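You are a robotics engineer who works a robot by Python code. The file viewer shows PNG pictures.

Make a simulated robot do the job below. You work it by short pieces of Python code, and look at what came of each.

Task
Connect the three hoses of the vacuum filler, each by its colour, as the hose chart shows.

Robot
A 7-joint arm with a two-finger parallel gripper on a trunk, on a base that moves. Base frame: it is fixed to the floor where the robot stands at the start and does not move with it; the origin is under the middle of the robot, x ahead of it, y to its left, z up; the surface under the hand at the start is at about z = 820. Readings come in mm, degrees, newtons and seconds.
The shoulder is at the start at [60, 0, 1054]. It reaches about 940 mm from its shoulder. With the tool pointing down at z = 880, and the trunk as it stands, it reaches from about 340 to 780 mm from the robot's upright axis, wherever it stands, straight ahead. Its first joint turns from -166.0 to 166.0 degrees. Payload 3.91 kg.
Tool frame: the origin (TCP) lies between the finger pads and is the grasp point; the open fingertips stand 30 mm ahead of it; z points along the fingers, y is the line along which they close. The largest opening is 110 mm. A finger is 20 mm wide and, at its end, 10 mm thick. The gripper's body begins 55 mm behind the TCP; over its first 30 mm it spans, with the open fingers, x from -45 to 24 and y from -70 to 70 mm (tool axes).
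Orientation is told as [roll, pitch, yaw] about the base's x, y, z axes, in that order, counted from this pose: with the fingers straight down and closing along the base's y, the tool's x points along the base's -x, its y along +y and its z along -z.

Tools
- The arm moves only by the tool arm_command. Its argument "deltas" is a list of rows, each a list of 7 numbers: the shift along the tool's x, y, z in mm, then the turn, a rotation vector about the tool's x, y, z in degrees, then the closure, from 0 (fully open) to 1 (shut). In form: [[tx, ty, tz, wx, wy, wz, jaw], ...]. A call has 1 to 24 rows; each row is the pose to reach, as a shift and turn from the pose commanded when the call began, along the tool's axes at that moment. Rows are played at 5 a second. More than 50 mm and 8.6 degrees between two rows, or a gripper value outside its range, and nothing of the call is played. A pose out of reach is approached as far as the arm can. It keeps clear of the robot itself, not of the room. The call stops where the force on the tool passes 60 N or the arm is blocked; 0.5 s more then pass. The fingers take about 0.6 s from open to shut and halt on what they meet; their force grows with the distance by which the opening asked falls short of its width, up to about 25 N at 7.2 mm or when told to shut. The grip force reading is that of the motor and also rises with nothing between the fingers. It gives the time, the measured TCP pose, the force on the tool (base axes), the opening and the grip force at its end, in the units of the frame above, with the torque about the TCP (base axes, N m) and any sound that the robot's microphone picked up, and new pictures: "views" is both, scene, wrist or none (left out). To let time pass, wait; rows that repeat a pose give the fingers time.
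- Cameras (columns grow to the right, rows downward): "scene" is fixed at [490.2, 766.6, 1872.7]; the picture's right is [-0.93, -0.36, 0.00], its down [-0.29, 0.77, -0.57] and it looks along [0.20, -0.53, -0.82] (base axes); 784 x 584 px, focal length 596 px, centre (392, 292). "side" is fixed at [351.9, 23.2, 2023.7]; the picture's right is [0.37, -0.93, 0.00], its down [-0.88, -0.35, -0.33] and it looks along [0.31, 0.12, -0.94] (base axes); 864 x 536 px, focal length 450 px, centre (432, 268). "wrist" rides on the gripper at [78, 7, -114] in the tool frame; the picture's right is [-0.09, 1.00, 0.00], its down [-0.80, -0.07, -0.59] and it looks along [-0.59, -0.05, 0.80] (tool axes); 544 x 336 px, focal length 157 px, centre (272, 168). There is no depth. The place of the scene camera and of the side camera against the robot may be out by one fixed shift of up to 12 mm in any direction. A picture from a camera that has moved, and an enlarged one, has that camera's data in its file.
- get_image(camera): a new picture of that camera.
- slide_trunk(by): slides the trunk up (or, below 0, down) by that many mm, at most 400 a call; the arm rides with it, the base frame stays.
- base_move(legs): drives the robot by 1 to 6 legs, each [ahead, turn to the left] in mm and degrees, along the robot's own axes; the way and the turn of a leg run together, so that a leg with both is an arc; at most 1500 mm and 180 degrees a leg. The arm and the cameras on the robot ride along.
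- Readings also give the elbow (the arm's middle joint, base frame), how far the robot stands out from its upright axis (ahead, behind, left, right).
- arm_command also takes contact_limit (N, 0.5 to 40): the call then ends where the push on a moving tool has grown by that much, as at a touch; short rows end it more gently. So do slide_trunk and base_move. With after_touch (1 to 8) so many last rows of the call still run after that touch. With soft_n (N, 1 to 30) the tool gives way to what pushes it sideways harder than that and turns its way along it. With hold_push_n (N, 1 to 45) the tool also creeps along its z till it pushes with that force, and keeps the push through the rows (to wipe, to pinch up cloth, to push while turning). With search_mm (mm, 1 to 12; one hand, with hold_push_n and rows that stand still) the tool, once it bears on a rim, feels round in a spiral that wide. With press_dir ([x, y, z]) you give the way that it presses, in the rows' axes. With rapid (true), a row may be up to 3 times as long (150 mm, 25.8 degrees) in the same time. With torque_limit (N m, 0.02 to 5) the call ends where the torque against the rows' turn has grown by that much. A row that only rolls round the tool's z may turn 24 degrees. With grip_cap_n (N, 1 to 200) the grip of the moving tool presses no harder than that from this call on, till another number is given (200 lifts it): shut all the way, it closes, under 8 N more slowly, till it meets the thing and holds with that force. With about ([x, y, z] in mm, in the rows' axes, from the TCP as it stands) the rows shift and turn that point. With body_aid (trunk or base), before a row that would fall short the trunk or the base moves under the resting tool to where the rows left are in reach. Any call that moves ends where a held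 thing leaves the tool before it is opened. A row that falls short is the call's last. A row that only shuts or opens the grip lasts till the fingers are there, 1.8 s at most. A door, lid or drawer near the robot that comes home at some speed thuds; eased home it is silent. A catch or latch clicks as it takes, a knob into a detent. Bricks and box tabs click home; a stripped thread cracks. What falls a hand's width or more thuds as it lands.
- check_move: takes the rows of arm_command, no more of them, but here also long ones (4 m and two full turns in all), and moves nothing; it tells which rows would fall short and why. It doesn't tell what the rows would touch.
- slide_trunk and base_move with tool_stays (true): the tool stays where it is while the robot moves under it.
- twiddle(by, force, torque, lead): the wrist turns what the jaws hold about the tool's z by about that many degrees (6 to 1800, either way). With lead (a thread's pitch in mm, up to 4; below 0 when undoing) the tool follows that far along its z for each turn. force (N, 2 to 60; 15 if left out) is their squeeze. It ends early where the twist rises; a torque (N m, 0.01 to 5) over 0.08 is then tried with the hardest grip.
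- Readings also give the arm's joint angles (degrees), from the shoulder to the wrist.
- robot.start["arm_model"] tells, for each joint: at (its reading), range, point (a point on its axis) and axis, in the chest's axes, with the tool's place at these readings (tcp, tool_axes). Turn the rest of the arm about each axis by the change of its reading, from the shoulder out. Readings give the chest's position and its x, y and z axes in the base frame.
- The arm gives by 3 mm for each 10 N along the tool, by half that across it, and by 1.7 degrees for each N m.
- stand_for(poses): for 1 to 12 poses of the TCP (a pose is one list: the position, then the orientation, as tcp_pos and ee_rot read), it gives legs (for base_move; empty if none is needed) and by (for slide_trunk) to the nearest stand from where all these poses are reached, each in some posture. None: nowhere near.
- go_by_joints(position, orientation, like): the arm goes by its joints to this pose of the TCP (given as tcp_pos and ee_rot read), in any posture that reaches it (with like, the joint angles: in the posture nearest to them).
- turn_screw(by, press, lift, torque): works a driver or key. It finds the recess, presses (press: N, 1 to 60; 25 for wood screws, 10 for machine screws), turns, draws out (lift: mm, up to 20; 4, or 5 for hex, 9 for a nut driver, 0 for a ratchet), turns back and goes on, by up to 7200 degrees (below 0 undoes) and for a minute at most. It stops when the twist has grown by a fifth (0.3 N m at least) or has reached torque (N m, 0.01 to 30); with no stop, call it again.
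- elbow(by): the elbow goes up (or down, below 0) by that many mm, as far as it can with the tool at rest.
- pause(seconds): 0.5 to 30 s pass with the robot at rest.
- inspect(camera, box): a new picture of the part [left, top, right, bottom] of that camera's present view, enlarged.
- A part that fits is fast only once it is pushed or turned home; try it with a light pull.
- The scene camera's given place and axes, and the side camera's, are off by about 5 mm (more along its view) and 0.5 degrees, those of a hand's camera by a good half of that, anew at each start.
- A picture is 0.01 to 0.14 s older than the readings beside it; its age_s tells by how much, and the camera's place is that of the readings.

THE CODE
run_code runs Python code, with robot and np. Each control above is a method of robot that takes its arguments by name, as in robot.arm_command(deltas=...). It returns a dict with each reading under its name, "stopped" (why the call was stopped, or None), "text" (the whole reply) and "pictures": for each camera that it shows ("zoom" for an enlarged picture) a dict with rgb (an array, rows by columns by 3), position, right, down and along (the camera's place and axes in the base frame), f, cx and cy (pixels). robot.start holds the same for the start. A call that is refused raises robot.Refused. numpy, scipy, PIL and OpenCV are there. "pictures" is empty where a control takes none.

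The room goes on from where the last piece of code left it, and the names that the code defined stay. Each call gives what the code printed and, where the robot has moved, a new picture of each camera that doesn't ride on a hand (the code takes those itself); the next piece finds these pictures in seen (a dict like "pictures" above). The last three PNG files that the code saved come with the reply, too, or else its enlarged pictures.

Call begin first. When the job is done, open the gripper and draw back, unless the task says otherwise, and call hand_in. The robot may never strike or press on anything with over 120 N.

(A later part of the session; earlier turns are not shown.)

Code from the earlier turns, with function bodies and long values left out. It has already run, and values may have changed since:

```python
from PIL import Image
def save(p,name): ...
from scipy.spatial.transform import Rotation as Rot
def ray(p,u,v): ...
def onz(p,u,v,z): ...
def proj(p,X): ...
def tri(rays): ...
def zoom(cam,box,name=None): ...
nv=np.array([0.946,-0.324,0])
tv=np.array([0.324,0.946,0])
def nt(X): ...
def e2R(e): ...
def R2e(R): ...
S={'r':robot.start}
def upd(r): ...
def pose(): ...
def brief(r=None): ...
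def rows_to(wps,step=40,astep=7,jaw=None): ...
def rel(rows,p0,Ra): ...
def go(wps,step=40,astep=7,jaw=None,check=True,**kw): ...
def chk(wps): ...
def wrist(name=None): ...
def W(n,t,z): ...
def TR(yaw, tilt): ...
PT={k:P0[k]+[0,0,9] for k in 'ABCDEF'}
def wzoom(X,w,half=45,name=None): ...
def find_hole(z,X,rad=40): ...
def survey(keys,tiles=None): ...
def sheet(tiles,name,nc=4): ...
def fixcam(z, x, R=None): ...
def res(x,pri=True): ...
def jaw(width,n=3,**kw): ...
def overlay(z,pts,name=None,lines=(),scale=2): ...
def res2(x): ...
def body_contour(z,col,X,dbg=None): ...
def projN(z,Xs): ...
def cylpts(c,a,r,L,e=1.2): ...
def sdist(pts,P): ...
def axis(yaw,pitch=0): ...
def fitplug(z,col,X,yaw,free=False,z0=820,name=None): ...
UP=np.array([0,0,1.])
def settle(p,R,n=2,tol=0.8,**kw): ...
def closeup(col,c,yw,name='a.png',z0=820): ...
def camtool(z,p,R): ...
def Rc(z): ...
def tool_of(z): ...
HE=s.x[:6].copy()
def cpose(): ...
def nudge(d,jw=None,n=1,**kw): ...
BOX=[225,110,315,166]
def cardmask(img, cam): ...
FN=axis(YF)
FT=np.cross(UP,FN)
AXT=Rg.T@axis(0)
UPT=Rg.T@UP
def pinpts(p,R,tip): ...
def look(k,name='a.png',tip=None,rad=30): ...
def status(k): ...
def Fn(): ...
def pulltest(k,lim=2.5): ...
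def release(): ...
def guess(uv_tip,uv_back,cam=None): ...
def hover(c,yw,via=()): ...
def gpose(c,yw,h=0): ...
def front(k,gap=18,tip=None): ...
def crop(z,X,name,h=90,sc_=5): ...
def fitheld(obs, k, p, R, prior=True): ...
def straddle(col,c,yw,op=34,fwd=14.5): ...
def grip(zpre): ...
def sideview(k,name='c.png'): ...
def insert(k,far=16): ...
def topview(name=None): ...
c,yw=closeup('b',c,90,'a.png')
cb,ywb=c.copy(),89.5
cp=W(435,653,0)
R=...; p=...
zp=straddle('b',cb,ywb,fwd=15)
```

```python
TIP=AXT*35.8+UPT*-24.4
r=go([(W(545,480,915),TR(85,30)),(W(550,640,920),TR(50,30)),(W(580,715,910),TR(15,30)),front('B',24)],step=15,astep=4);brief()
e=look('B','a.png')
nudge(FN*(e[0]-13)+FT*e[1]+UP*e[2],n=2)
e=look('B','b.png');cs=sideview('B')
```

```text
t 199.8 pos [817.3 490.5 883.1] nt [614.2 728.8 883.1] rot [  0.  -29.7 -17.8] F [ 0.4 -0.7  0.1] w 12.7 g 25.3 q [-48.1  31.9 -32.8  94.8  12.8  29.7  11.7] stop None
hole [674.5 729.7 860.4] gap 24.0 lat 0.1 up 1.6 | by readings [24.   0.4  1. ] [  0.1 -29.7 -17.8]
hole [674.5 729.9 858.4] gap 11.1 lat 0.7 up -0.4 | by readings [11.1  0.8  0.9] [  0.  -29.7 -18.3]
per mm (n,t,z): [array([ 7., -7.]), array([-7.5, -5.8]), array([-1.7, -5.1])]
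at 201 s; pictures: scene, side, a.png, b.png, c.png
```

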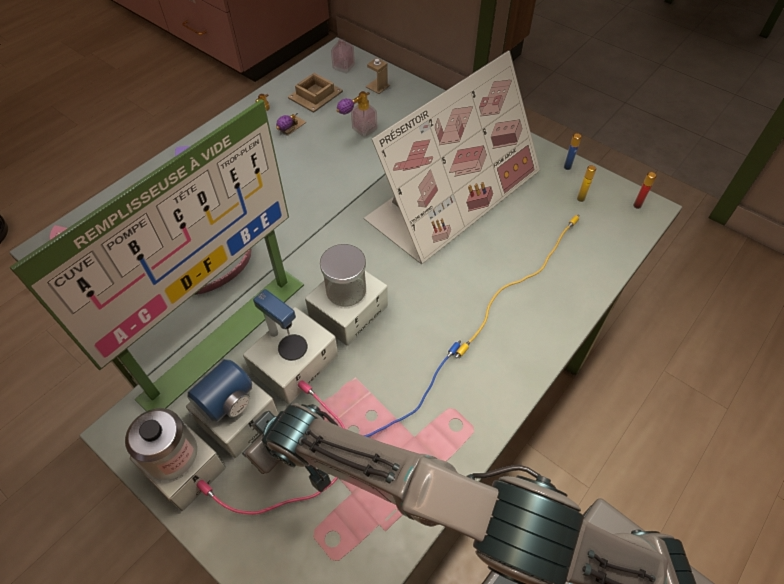

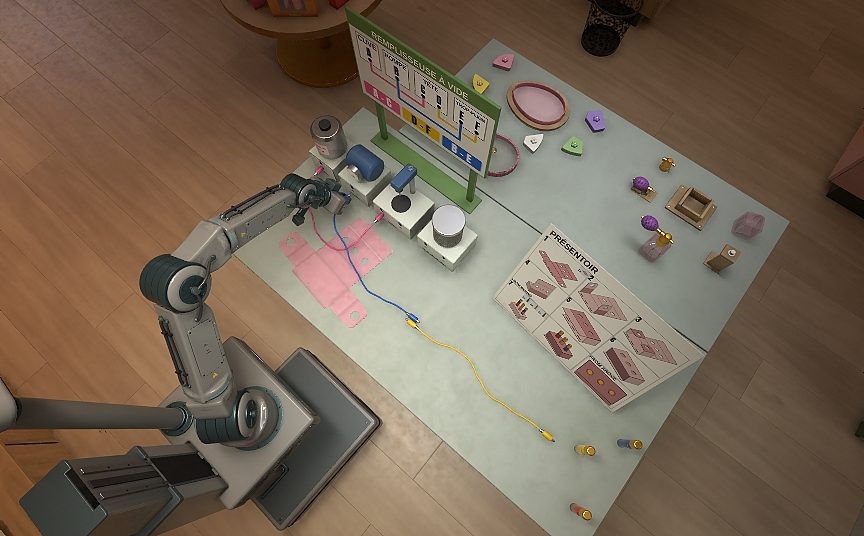

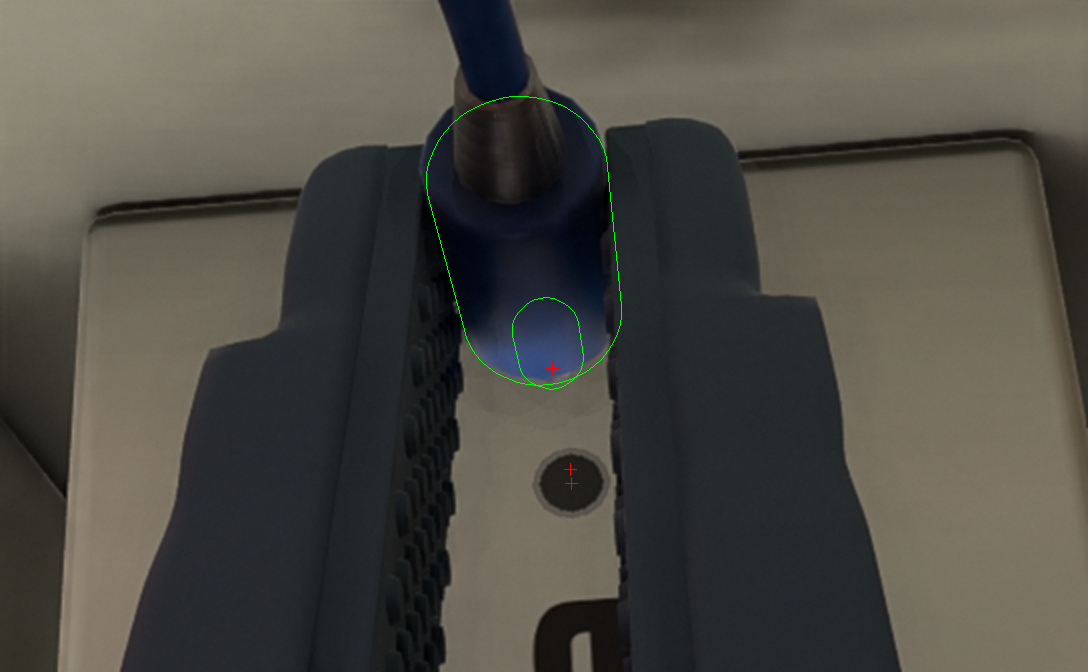

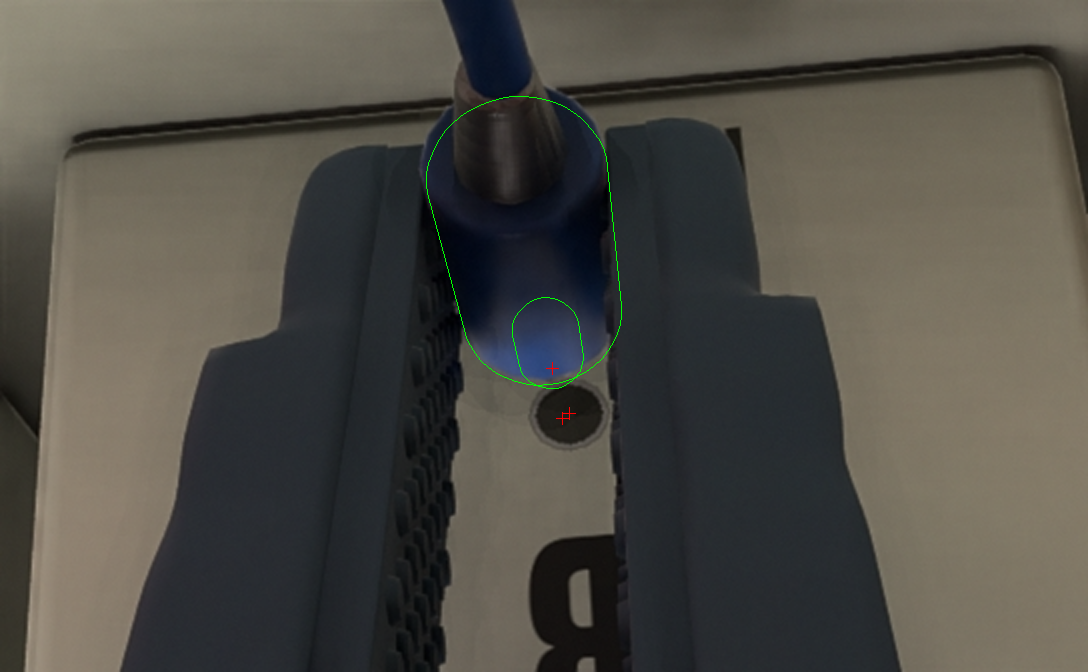

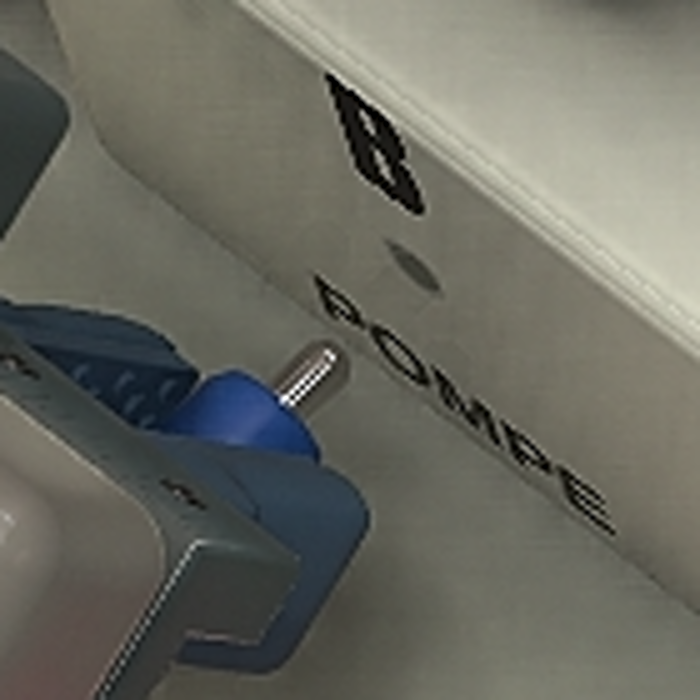

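```python
nudge(FN*5+FT*0.5+UP*0.0,n=2)
ok=insert('B',16);print(ok)
cs=sideview('B')
if ok:
    Fp=pulltest('B')
    if Fp>=2.5:
        release();nudge(-FN*20+UP*20,n=2);brief()
        w=fixcam(wrist(),HE);wzoom(PT['B']-FN*12,w,name='a.png')
zt=zoom('side',[345,275,480,360],'b.png')
```

```text
depth 8.5 lat 0.5 up 0.1 F(n,t,z) [-0.8 -2.6 -0.2] w 12.7 []
depth 9.6 lat -0.3 up -0.0 F(n,t,z) [-1.  -2.5  1.3] w 12.7 []
depth 9.4 lat -0.8 up 0.5 F(n,t,z) [-6.8 -3.4  0.5] w 12.7 ['heard: snap']
depth 10.1 lat -1.3 up 0.0 F(n,t,z) [-6.2 -3.5 -1.3] w 12.7 []
depth 10.0 lat -1.3 up 0.0 F(n,t,z) [-9.4 -3.2  0.2] w 12.7 []
True
per mm (n,t,z): [array([ 7., -7.]), array([-7.5, -5.8]), array([-1.7, -5.1])]
depth 10.1 lat -1.1 up 0.5 F(n,t,z) [ 3.1 -0.2 -2.8] w 12.7 []
pull [-2.2 -0.3 -0.6  3.1]
depth 9.8 lat -1.1 up 0.4 F(n,t,z) [-2.6 -2.5 -1.9] w 12.7 []
t 213.3 pos [850.5 479.4 884.8] nt [649.2 729.1 884.8] rot [ -0.1 -29.6 -18.3] F [-0.4  0.4  0. ] w 33.8 g 0.0 q [-44.4  36.  -31.3  87.2  13.8  33.2  11.2] stop None
t 215.2 pos [809.9 492.6 941.8] nt [606.6 728.4 941.8] rot [  0.1 -30.  -18. ] F [ 0.   0.8 -0.1] w 33.8 g 0.0 q [-50.4  26.9 -35.   92.2   9.   36.7  14.2] stop None
at 215 s; pictures: scene, side, c.png, a.png, b.png
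```

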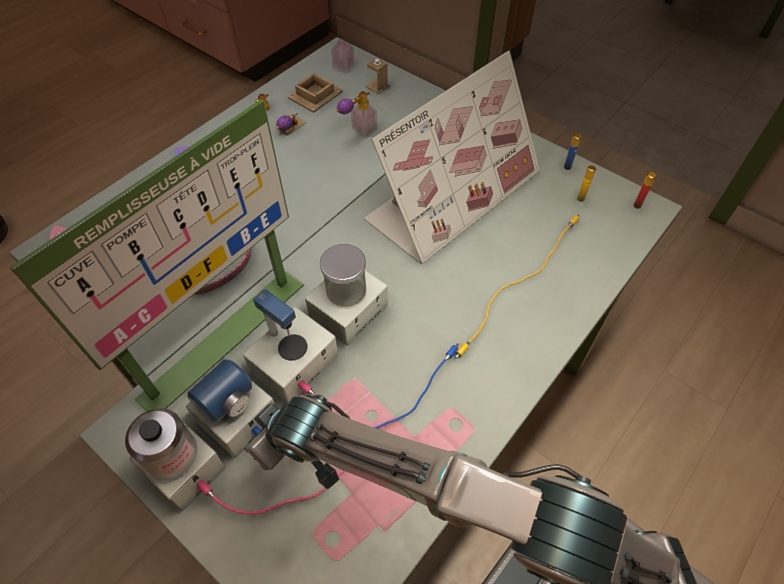

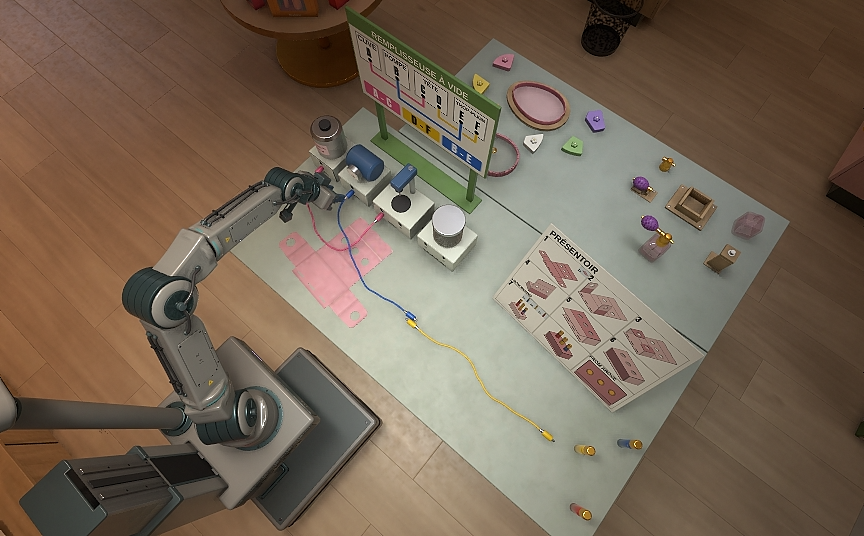

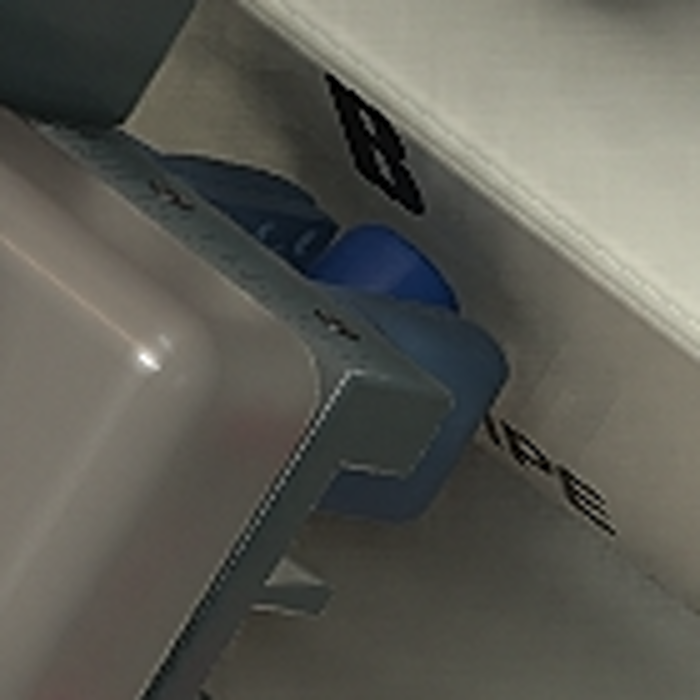

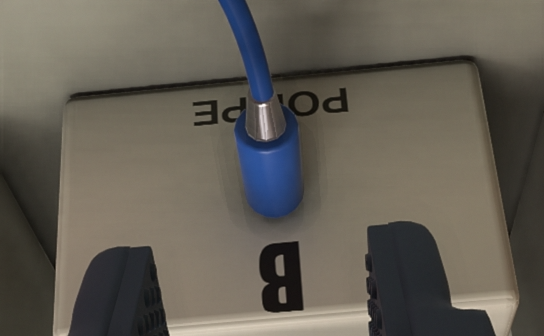

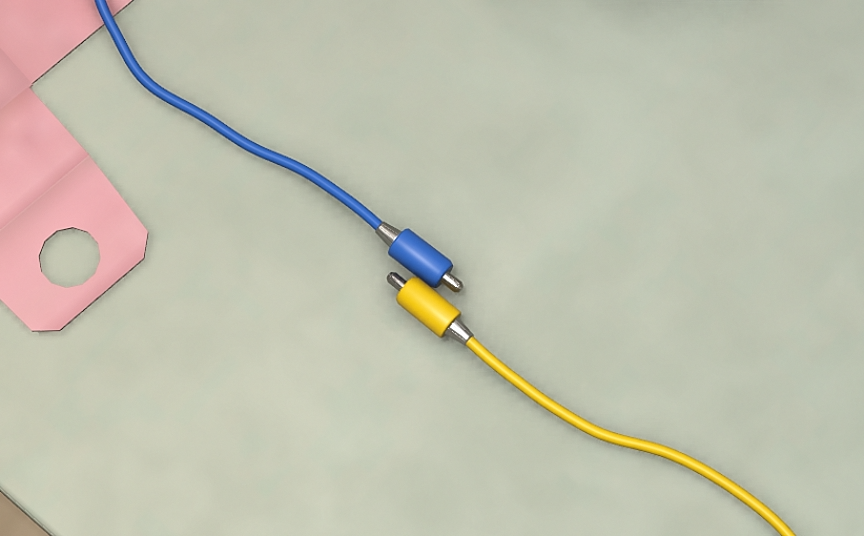

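```python
def sidept(z,u,v,h=7): 
    X=onz(z,u,v,812+h)+nv*1+tv*-4.5;X[2]=820+h;return X
for uv in [(390,274),(469,341),(500,368),(530,392),(461,289),(380,227)]:print(nt(sidept(zt,*uv)))
hp=sidept(zt,512,378,4);hp[2]=0;print(nt(hp))
go([(W(500,550,960),TR(30,15)),(hp+UP*890,TR(90,0))],jaw=1-24/110);brief()
go([(hp+UP*864,TR(90,0))]);
overlay(zoom('wrist',[215,95,335,169]),[],'a.png')
```

```text
[492.3 366.7 827. ]
[492.4 321.5 827. ]
[492.2 303.7 827. ]
[492.6 287.2 827. ]
[507.3 339.  827. ]
[505.1 383.9 827. ]
[492.6 297.4   0. ]
t 218.7 pos [561.2 122.  892.7] nt [491.4 297.2 892.7] rot [-0.1 -0.1 71. ] F [0.8 0.2 0.1] w 23.9 g 0.0 q [   4.4   26.   -26.7   95.2   13.    61.8 -126.1] stop None
at 219 s; pictures: scene, side, a.png
```

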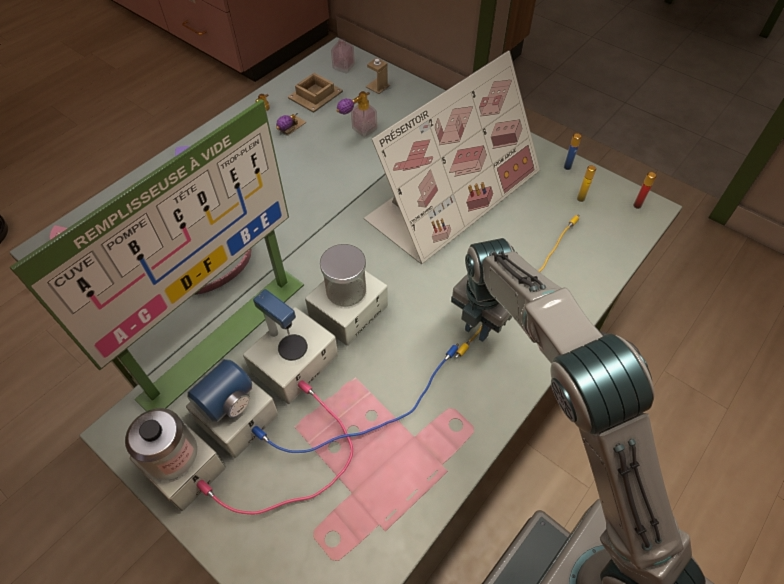

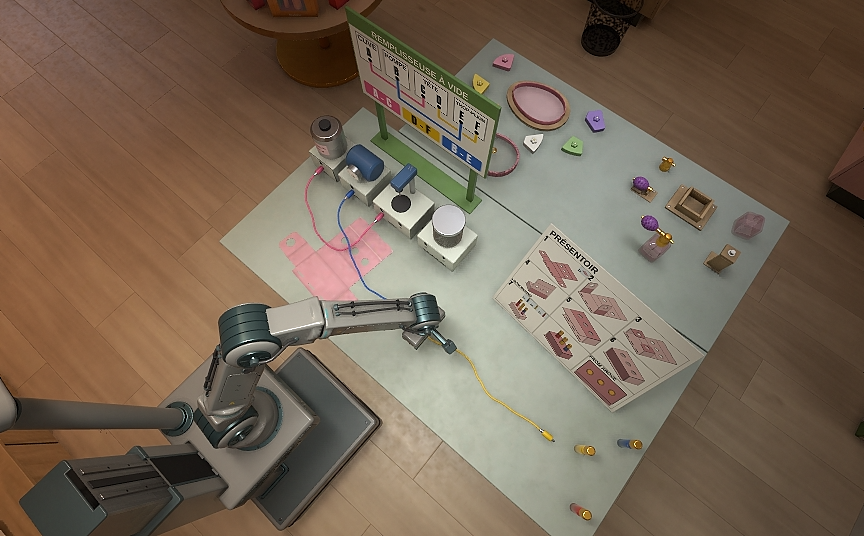

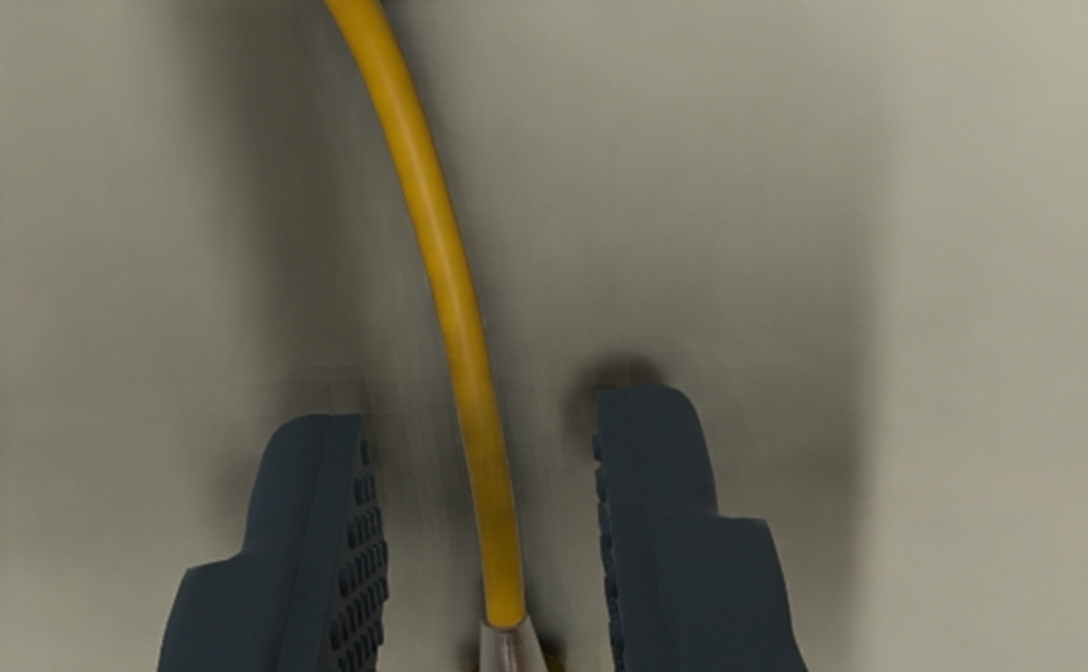

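```python
nudge(-UP*7,n=2)
r=nudge(-UP*12,n=10,contact_limit=2.5);brief()
nudge(UP*1.2);jaw(8,3)
nudge(-nv*48,n=8);brief()
overlay(zoom('wrist',[215,95,335,169]),[],'b.png')
jaw(24,2);nudge(UP*50,n=3)
c=W(506,362,827)
hover(c,-88,via=[(W(480,320,930),TR(0,5))])
wrist('c.png')
c,yw=closeup('b',c,-88,'a.png')
```

```text
t 222.2 pos [562.8 122.8 851.1] nt [492.6 298.5 851.1] rot [ 0.3  0.2 71. ] F [-0.4  0.   0.2] w 23.9 g 0.0 q [   5.    28.8  -25.4   98.2   13.9   56.2 -126.5] stop stopped in row 8: the force on the tool changed by as much as was asked; the commanded pose now lies on the row's line, as far along as the tool got
t 225.6 pos [517.3 137.4 850.9] nt [444.8 297.6 850.9] rot [ 0.3  0.2 71. ] F [0.3 1.1 0.1] w 7.6 g 0.0 q [   5.6   23.1  -26.   107.2   12.    52.5 -128.2] stop None
every row is in reach
t 233.5 pos [583.1 133.7 904.5] nt [508.3 315.4 904.5] rot [   0.2   -4.7 -106.7] F [-0.2 -0.2 -0.9] w 59.6 g 0.0 q [-22.5  37.2 -63.1  94.3  31.9  66.8  39.6] stop None
plug [506.1 358.2 827. ] yaw -87.6 r 7.00 L 25.00 rms 3.40
at 233 s; pictures: scene, side, b.png, c.png, a.png
```

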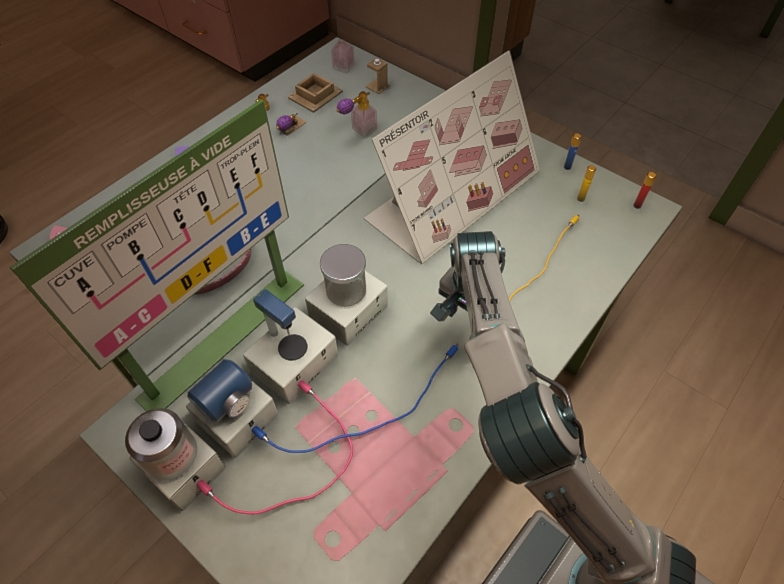

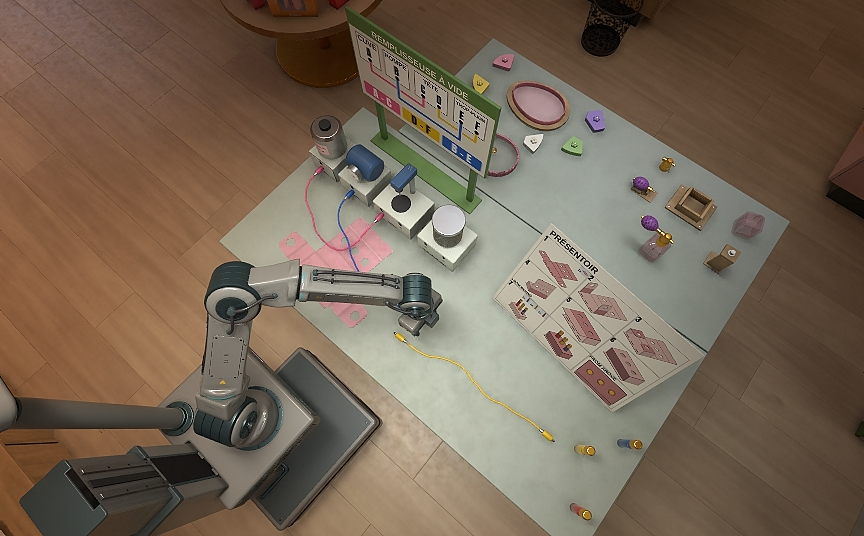

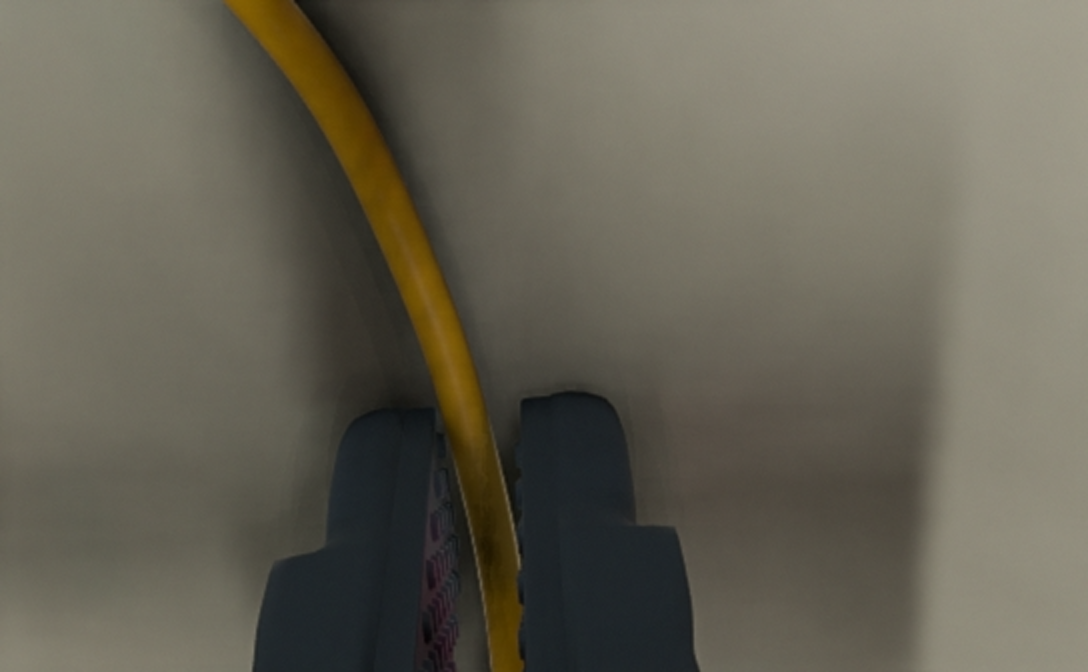

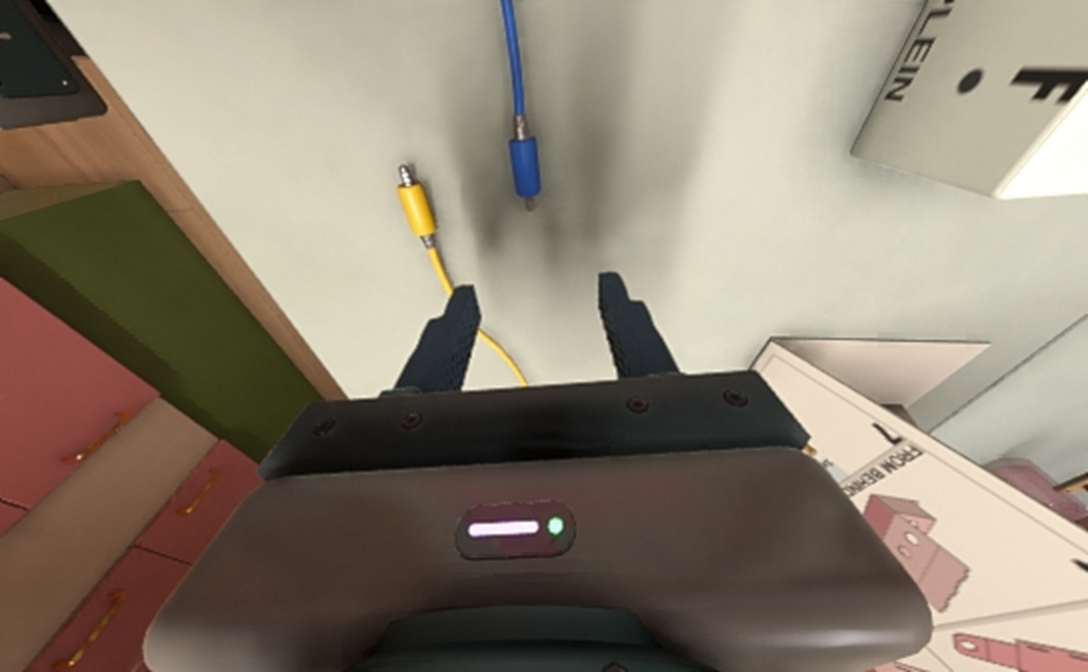

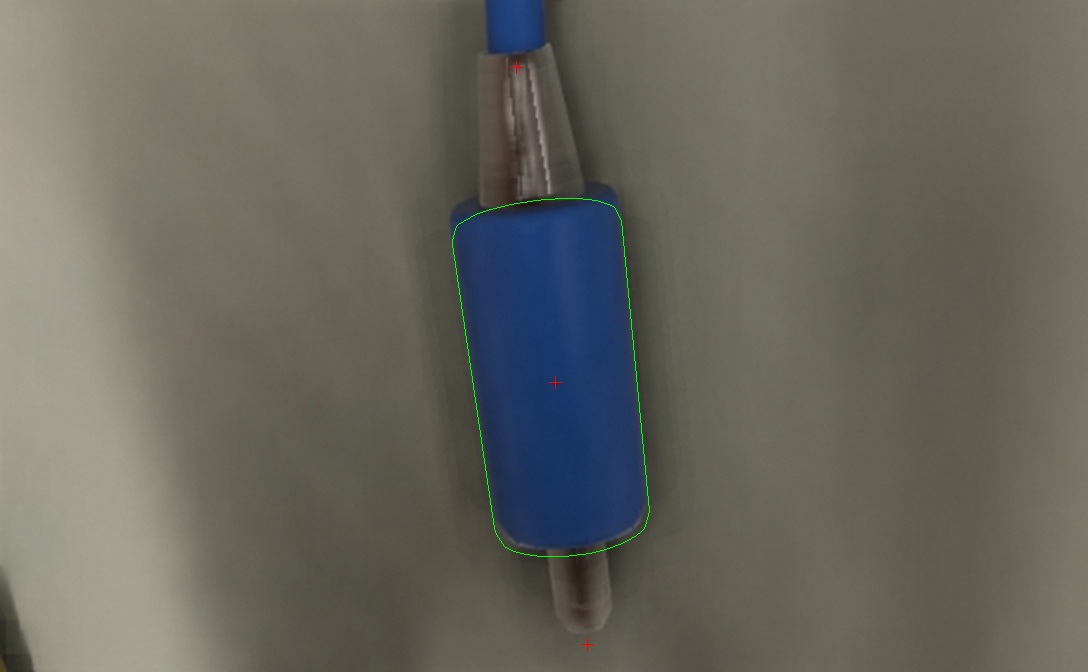

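```python
def grip(zpre,back=0):
    jaw(17,2);jaw(0,4,);brief();za=zoom('wrist',BOX);a=pose()[1]@AXT
    nudge(UP*6-a*back*0.2,n=2);zb=zoom('wrist',BOX)
    nudge(UP*30-a*back*0.8,n=4);brief();zc=zoom('wrist',BOX)
    Image.fromarray(np.vstack([np.hstack([q['rgb'] for q in(zpre,za)]),np.hstack([q['rgb'] for q in(zb,zc)])])).save('b.png')
    return zc
c=c-axis(yw)*1.0
zp=straddle('b',c,yw,fwd=15)
zh=grip(zp,15)
```

```text
t 234.7 pos [600.7 190.4 875.1] nt [506.6 374.7 875.1] rot [  -0.1  -30.3 -106.4] F [-0.6  0.7  0. ] w 33.5 g 0.1 q [-47.9  46.2 -75.5 106.7  22.   48.   56.2] stop None
plug [509.  362.7 827. ] yaw -94.3 r 7.00 L 25.00 rms 15.73
lat 3.0 fw -0.9 -87.51290185986463
t 238.0 pos [601.5 190.9 850. ] nt [507.2 375.5 850. ] rot [  -0.2  -30.1 -106.4] F [-0.6  0.   0.1] w 33.5 g 0.0 q [-46.5  47.7 -72.9 107.7  23.5  45.4  56.4] stop stopped in row 8: the force on the tool changed by as much as was asked; the commanded pose now lies on the row's line, as far along as the tool got
t 239.9 pos [601.3 191.1 850. ] nt [506.9 375.6 850. ] rot [  -0.2  -30.1 -106.4] F [ 0.3 -0.1  0.5] w 13.3 g 25.0 q [-46.6  47.7 -72.9 107.8  23.5  45.4  56.4] stop None
t 242.0 pos [604.9 205.  887.8] nt [505.8 389.9 887.8] rot [  -0.2  -30.  -106.4] F [-0.6  0.5 -0.4] w 13.3 g 24.8 q [-50.4  45.6 -76.8 106.1  20.9  50.2  57.9] stop None
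at 242 s; pictures: scene, side, b.png
```

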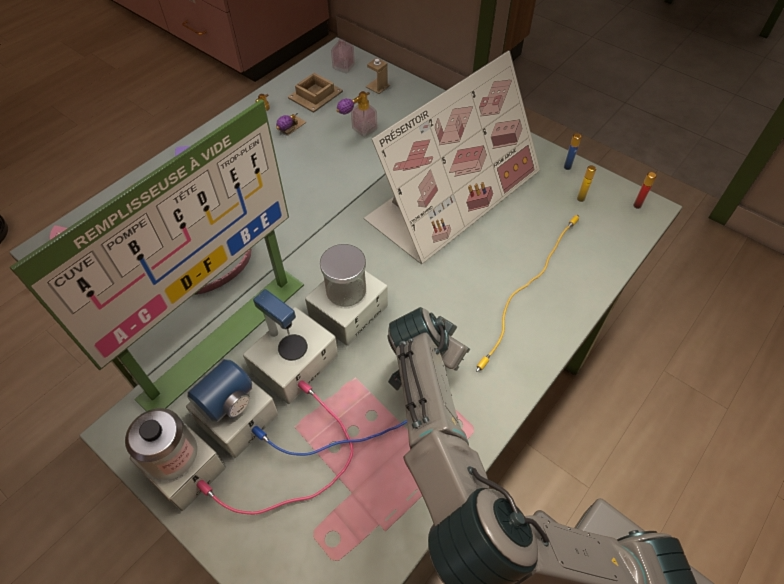

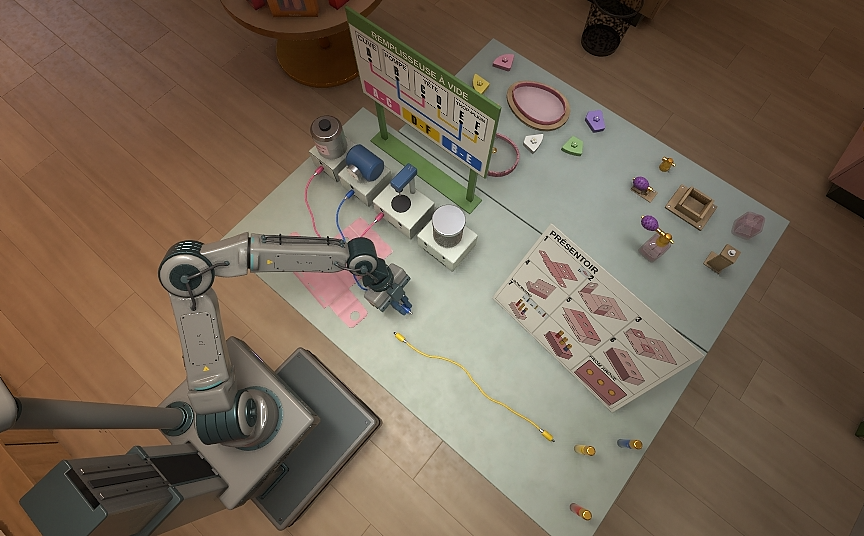

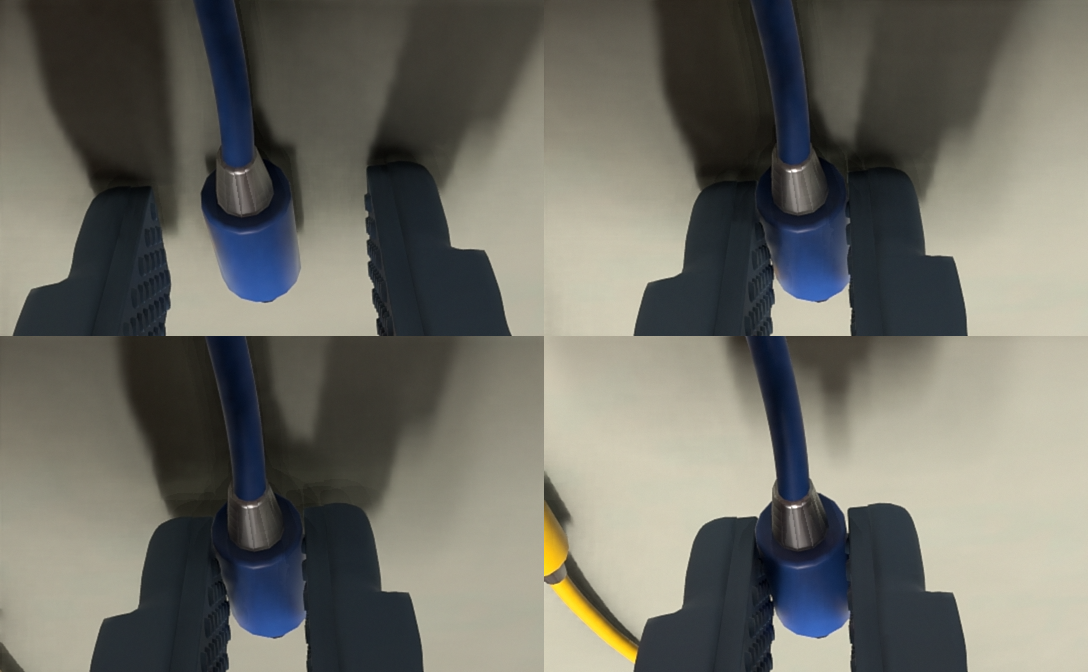

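```python
TIP=AXT*37.3+UPT*-24.6
r=go([(W(540,430,892),TR(-55,30)),(W(585,448,890),TR(-15,30)),front('E',24)],step=12,astep=4);brief()
e=look('E','a.png')
nudge(FN*(e[0]-13)+FT*e[1]+UP*e[2],n=2)
e=look('E','b.png');cs=sideview('E')
```

```text
t 247.3 pos [731.1 226.3 884.8] nt [618.3 451.  884.8] rot [  0.4 -30.4 -18.3] F [-0.4  0.4  0.9] w 13.3 g 24.8 q [ -7.7  24.4 -18.7 102.7  29.3  26.6 -32.5] stop None
hole [678.3 452.  860.2] gap 21.2 lat -0.1 up -0.7 | by readings [21.2 -0.2 -1.1] [  0.4 -30.4 -18.3]
hole [678.3 450.5 857.9] gap 16.8 lat 0.0 up -0.7 | by readings [16.8  1.4  1.2] [  0.1 -29.9 -18.1]
per mm (n,t,z): [array([ 6.8, -7.6]), array([-8.2, -6.3]), array([-0.1, -4. ])]
at 248 s; pictures: scene, side, a.png, b.png, c.png
```

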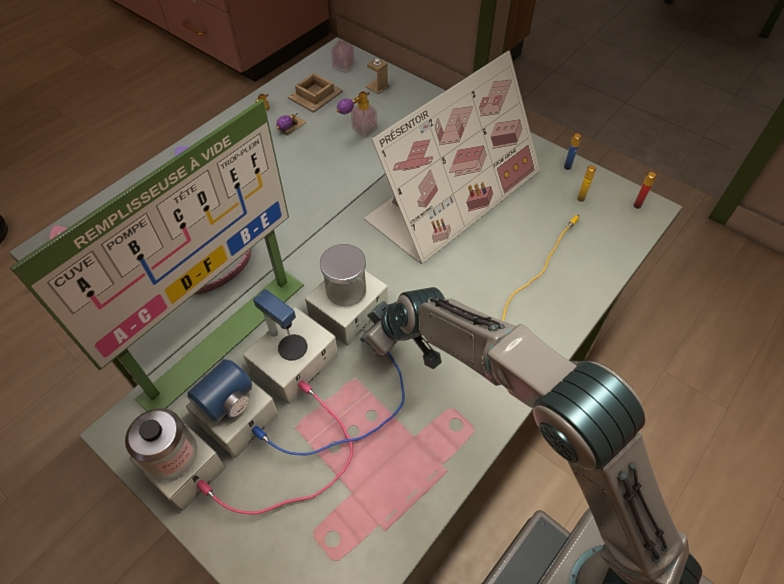

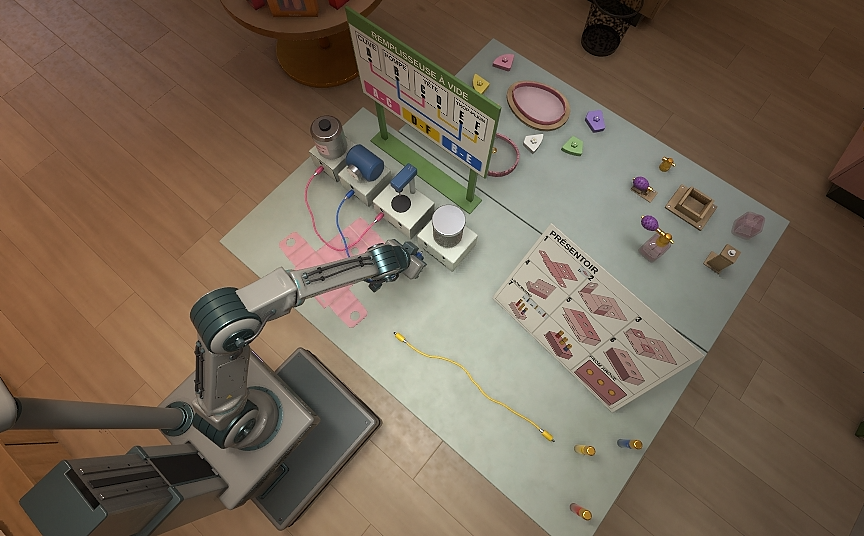

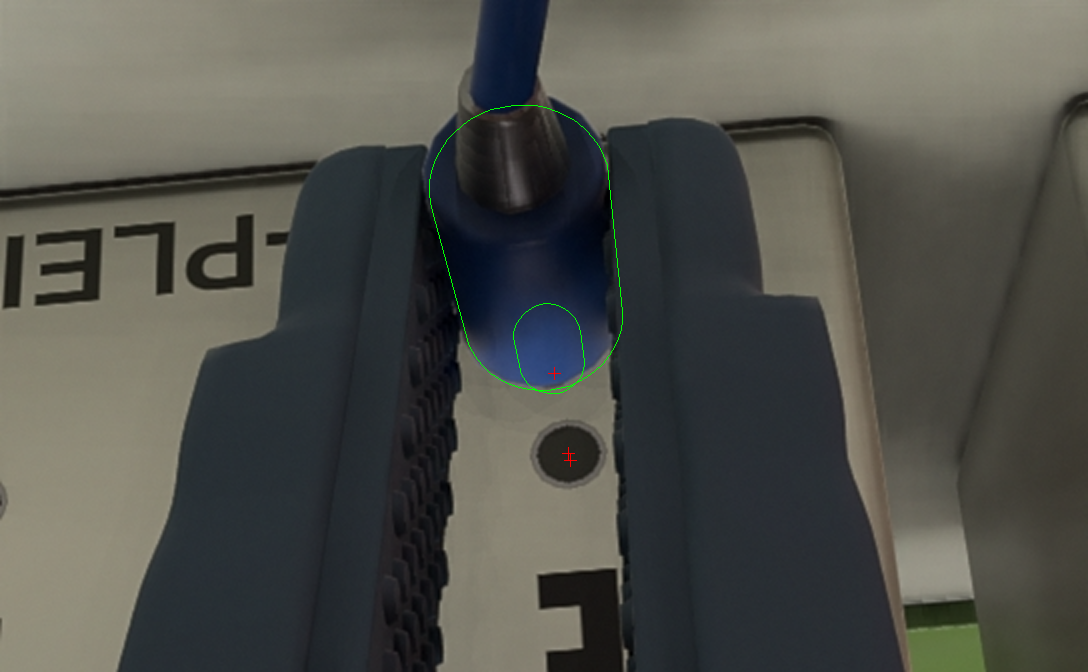

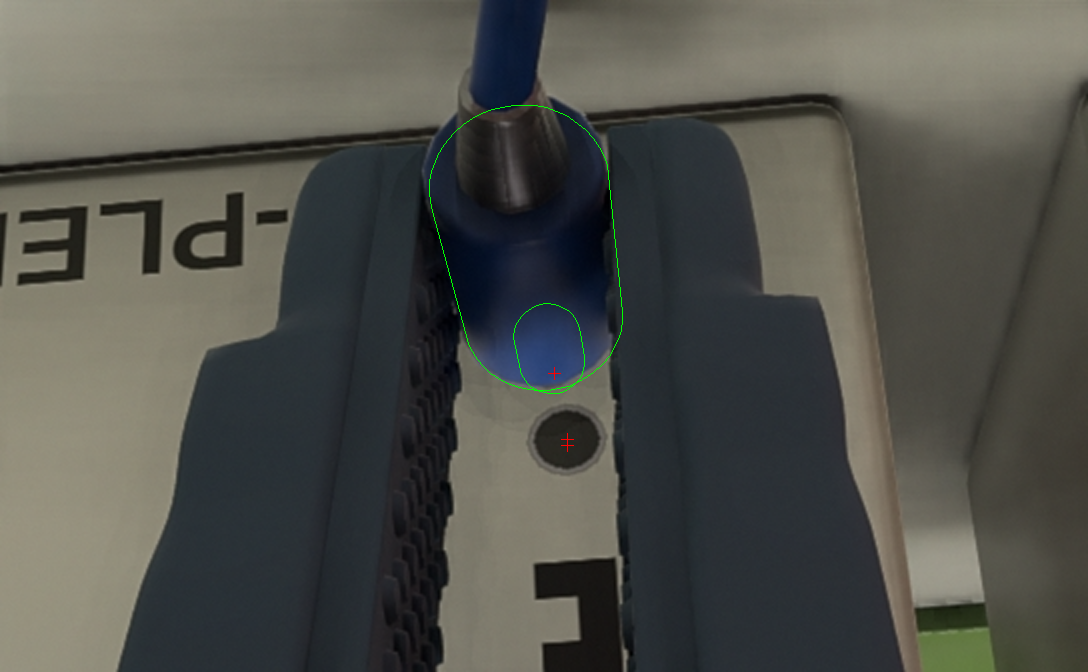

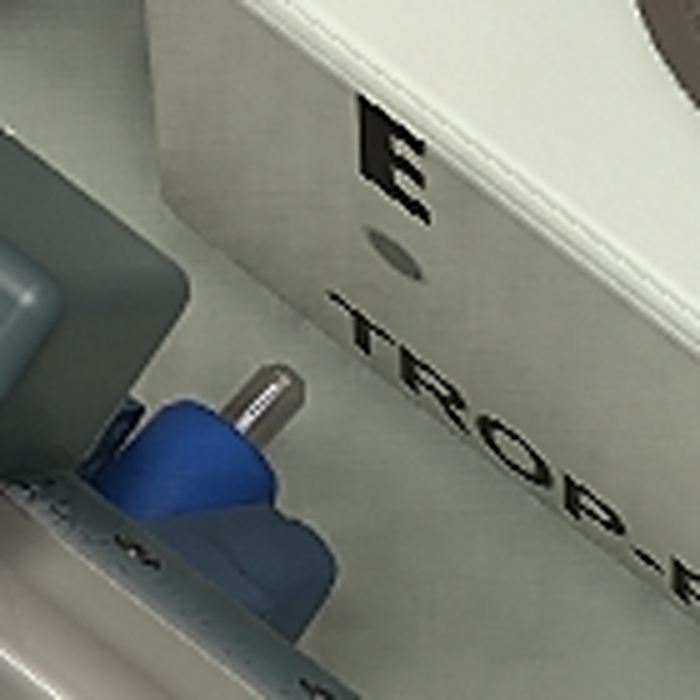

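```python
nudge(FN*8+FT*0.0+UP*0.9,n=2)
def finish(k,far=16):
    ok=insert(k,far);print(ok)
    sideview(k)
    if ok:
        Fp=pulltest(k)
        if Fp>=2.5:
            release();nudge(-FN*20+UP*20,n=2);brief()
            w=fixcam(wrist(),HE);wzoom(PT[k]-FN*12,w,name='a.png');return True
    return False
done=finish('E');print(done)
zt=zoom('side',[345,295,480,380],'b.png')
```

```text
depth 9.2 lat -0.1 up -0.3 F(n,t,z) [-1.   0.2 -0.5] w 13.3 ['heard: snap']
depth 9.2 lat -0.1 up -0.3 F(n,t,z) [-0.3  0.1  0.4] w 13.3 []
depth 9.2 lat -0.2 up -0.3 F(n,t,z) [-3.8  0.6 -0.4] w 13.3 []
depth 8.9 lat -0.3 up -0.9 F(n,t,z) [-5.7 -0.7  0.7] w 13.3 []
depth 8.9 lat -0.3 up -1.0 F(n,t,z) [-10.    0.1  -0.1] w 13.3 []
True
per mm (n,t,z): [array([ 6.8, -7.6]), array([-8.2, -6.3]), array([-0.1, -4. ])]
depth 9.0 lat -0.1 up 0.0 F(n,t,z) [ 4.3 -0.5  0.1] w 13.3 []
pull [-4.9 -0.6 -0.9  4.3]
depth 9.2 lat -0.1 up -0.7 F(n,t,z) [-5.   0.5 -1.5] w 13.3 []
t 260.8 pos [761.1 216.2 884.3] nt [650.  451.1 884.3] rot [ -0.1 -29.9 -18.1] F [-0.1 -0.6  0.2] w 34.0 g 0.1 q [ -8.   28.8 -19.3  95.7  28.1  29.6 -29.9] stop None
t 262.7 pos [723.3 229.5 942.1] nt [609.9 451.5 942.1] rot [ -0.1 -29.9 -18.1] F [ 0.2 -0.3 -1. ] w 34.0 g 0.0 q [-11.1  19.6 -22.7  99.9  22.8  34.1 -26.2] stop None
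True
at 263 s; pictures: scene, side, c.png, a.png, b.png
```

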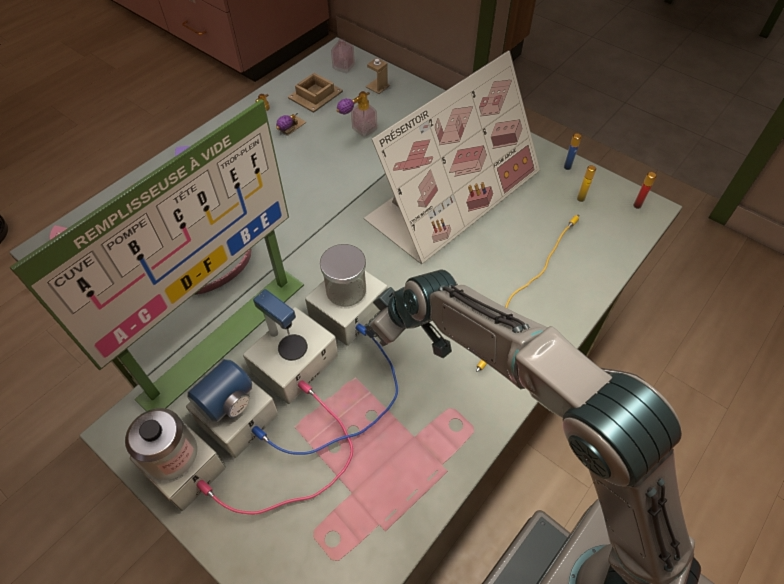

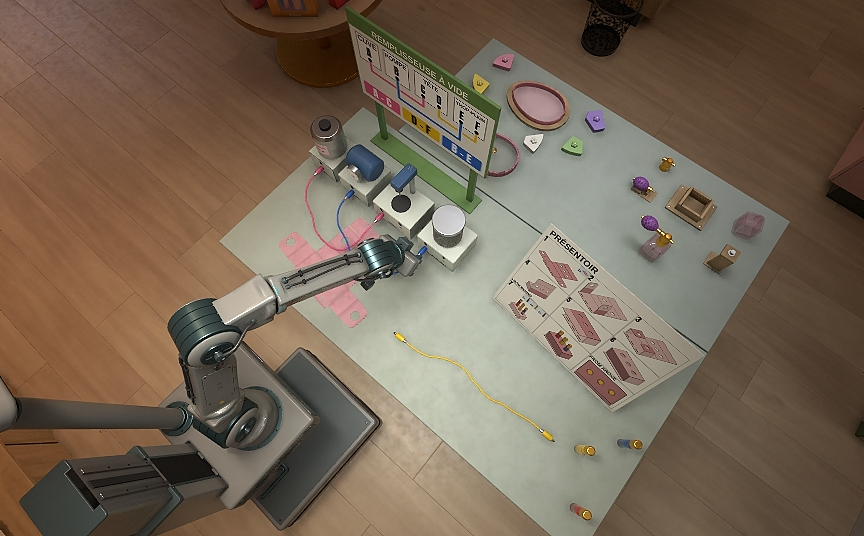

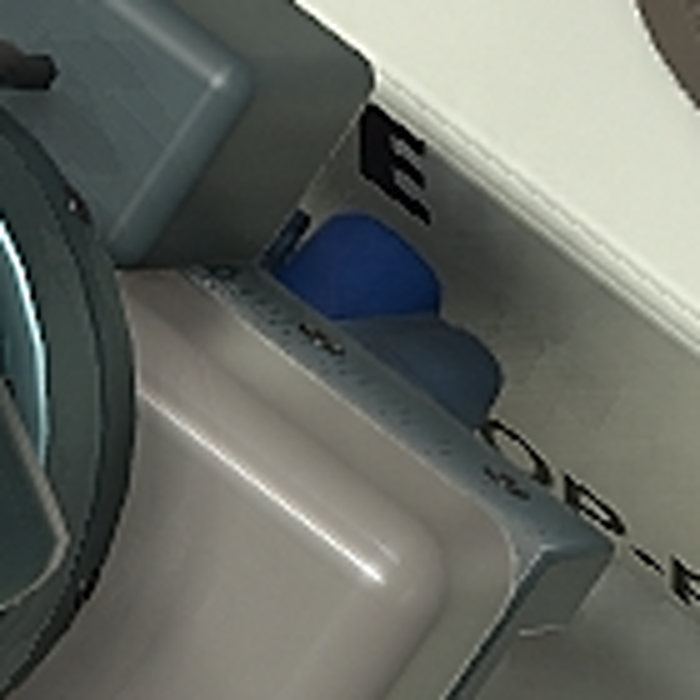

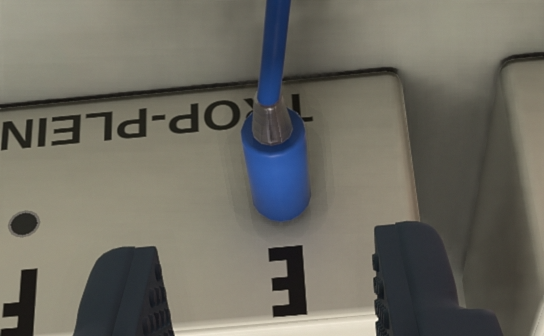

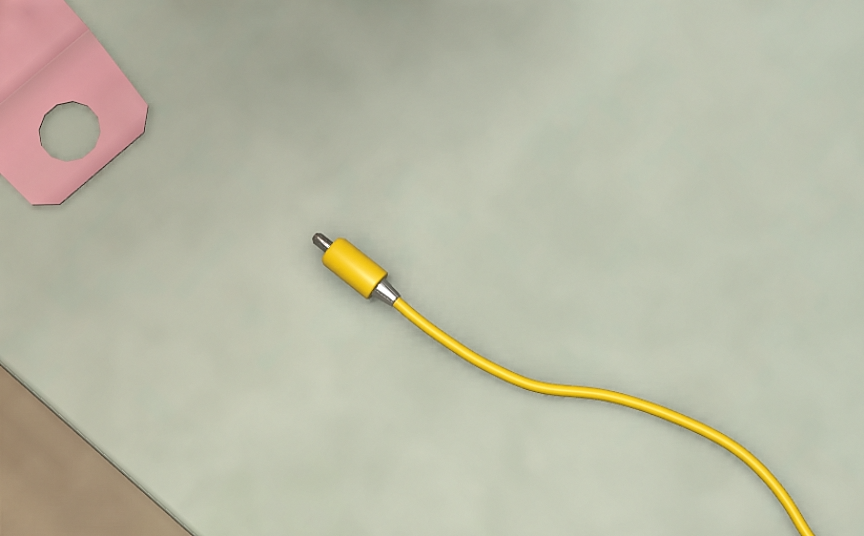

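```python
a_,b_=sidept(zt,314,235),sidept(zt,397,301);c=(a_+b_)/2;yw=np.degrees(np.arctan2((a_-b_)@tv,(a_-b_)@nv));print(nt(c),yw)
hover(c,yw,via=[(W(520,420,950),TR(40,15))])
c2,yw2=closeup('y',c,yw,'a.png')
assert np.linalg.norm(c2-c)<5 and abs(yw2-yw)<4
c,yw=c2-axis(yw2)*0.3,(yw+yw2)/2
zp=straddle('y',c,yw,fwd=15)
zh=grip(zp)
```

```text
[443.6 343.3 827. ] 92.30699454084959
every row is in reach
t 265.9 pos [542.9 226.7 904.9] nt [440.1 390.4 904.9] rot [-0.2 -4.9 73.3] F [ 0.6  0.6 -0.3] w 60.3 g 0.1 q [   9.2   12.9  -10.4  109.9    8.    59.5 -117. ] stop None
plug [445.  345.8 827. ] yaw 92.2 r 7.00 L 25.00 rms 0.84
t 267.2 pos [529.7 170.2 876.7] nt [446.  332.6 876.7] rot [ -0.1 -30.4  73.5] F [0.  0.  0.8] w 34.0 g 0.0 q [  24.9   27.2  -11.3   98.7   28.9   77.2 -141.7] stop None
plug [445.3 344.4 827. ] yaw 92.9 r 7.00 L 25.00 rms 7.61
lat 0.8 fw 1.5 92.46949747702688
t 270.0 pos [527.9 167.4 851.5] nt [445.2 329.4 851.5] rot [  0.  -30.3  73.5] F [ 0.6 -0.5  0.6] w 34.0 g 0.0 q [  25.4   29.   -10.8  100.4   29.4   74.1 -143.4] stop stopped in row 6: the force on the tool changed by as much as was asked; the commanded pose now lies on the row's line, as far along as the tool got
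t 272.0 pos [527.9 167.3 851.5] nt [445.2 329.3 851.5] rot [  0.  -30.3  73.5] F [ 0.2 -0.6  0.7] w 12.8 g 24.5 q [  25.4   29.   -10.8  100.3   29.4   74.1 -143.4] stop None
t 273.9 pos [527.8 169.3 889. ] nt [444.4 331.2 889. ] rot [  0.  -30.2  73.5] F [ 0.  -0.1 -0.8] w 12.8 g 25.6 q [  25.3   26.   -10.8   98.2   28.2   78.5 -140.7] stop None
at 274 s; pictures: scene, side, a.png, b.png
```

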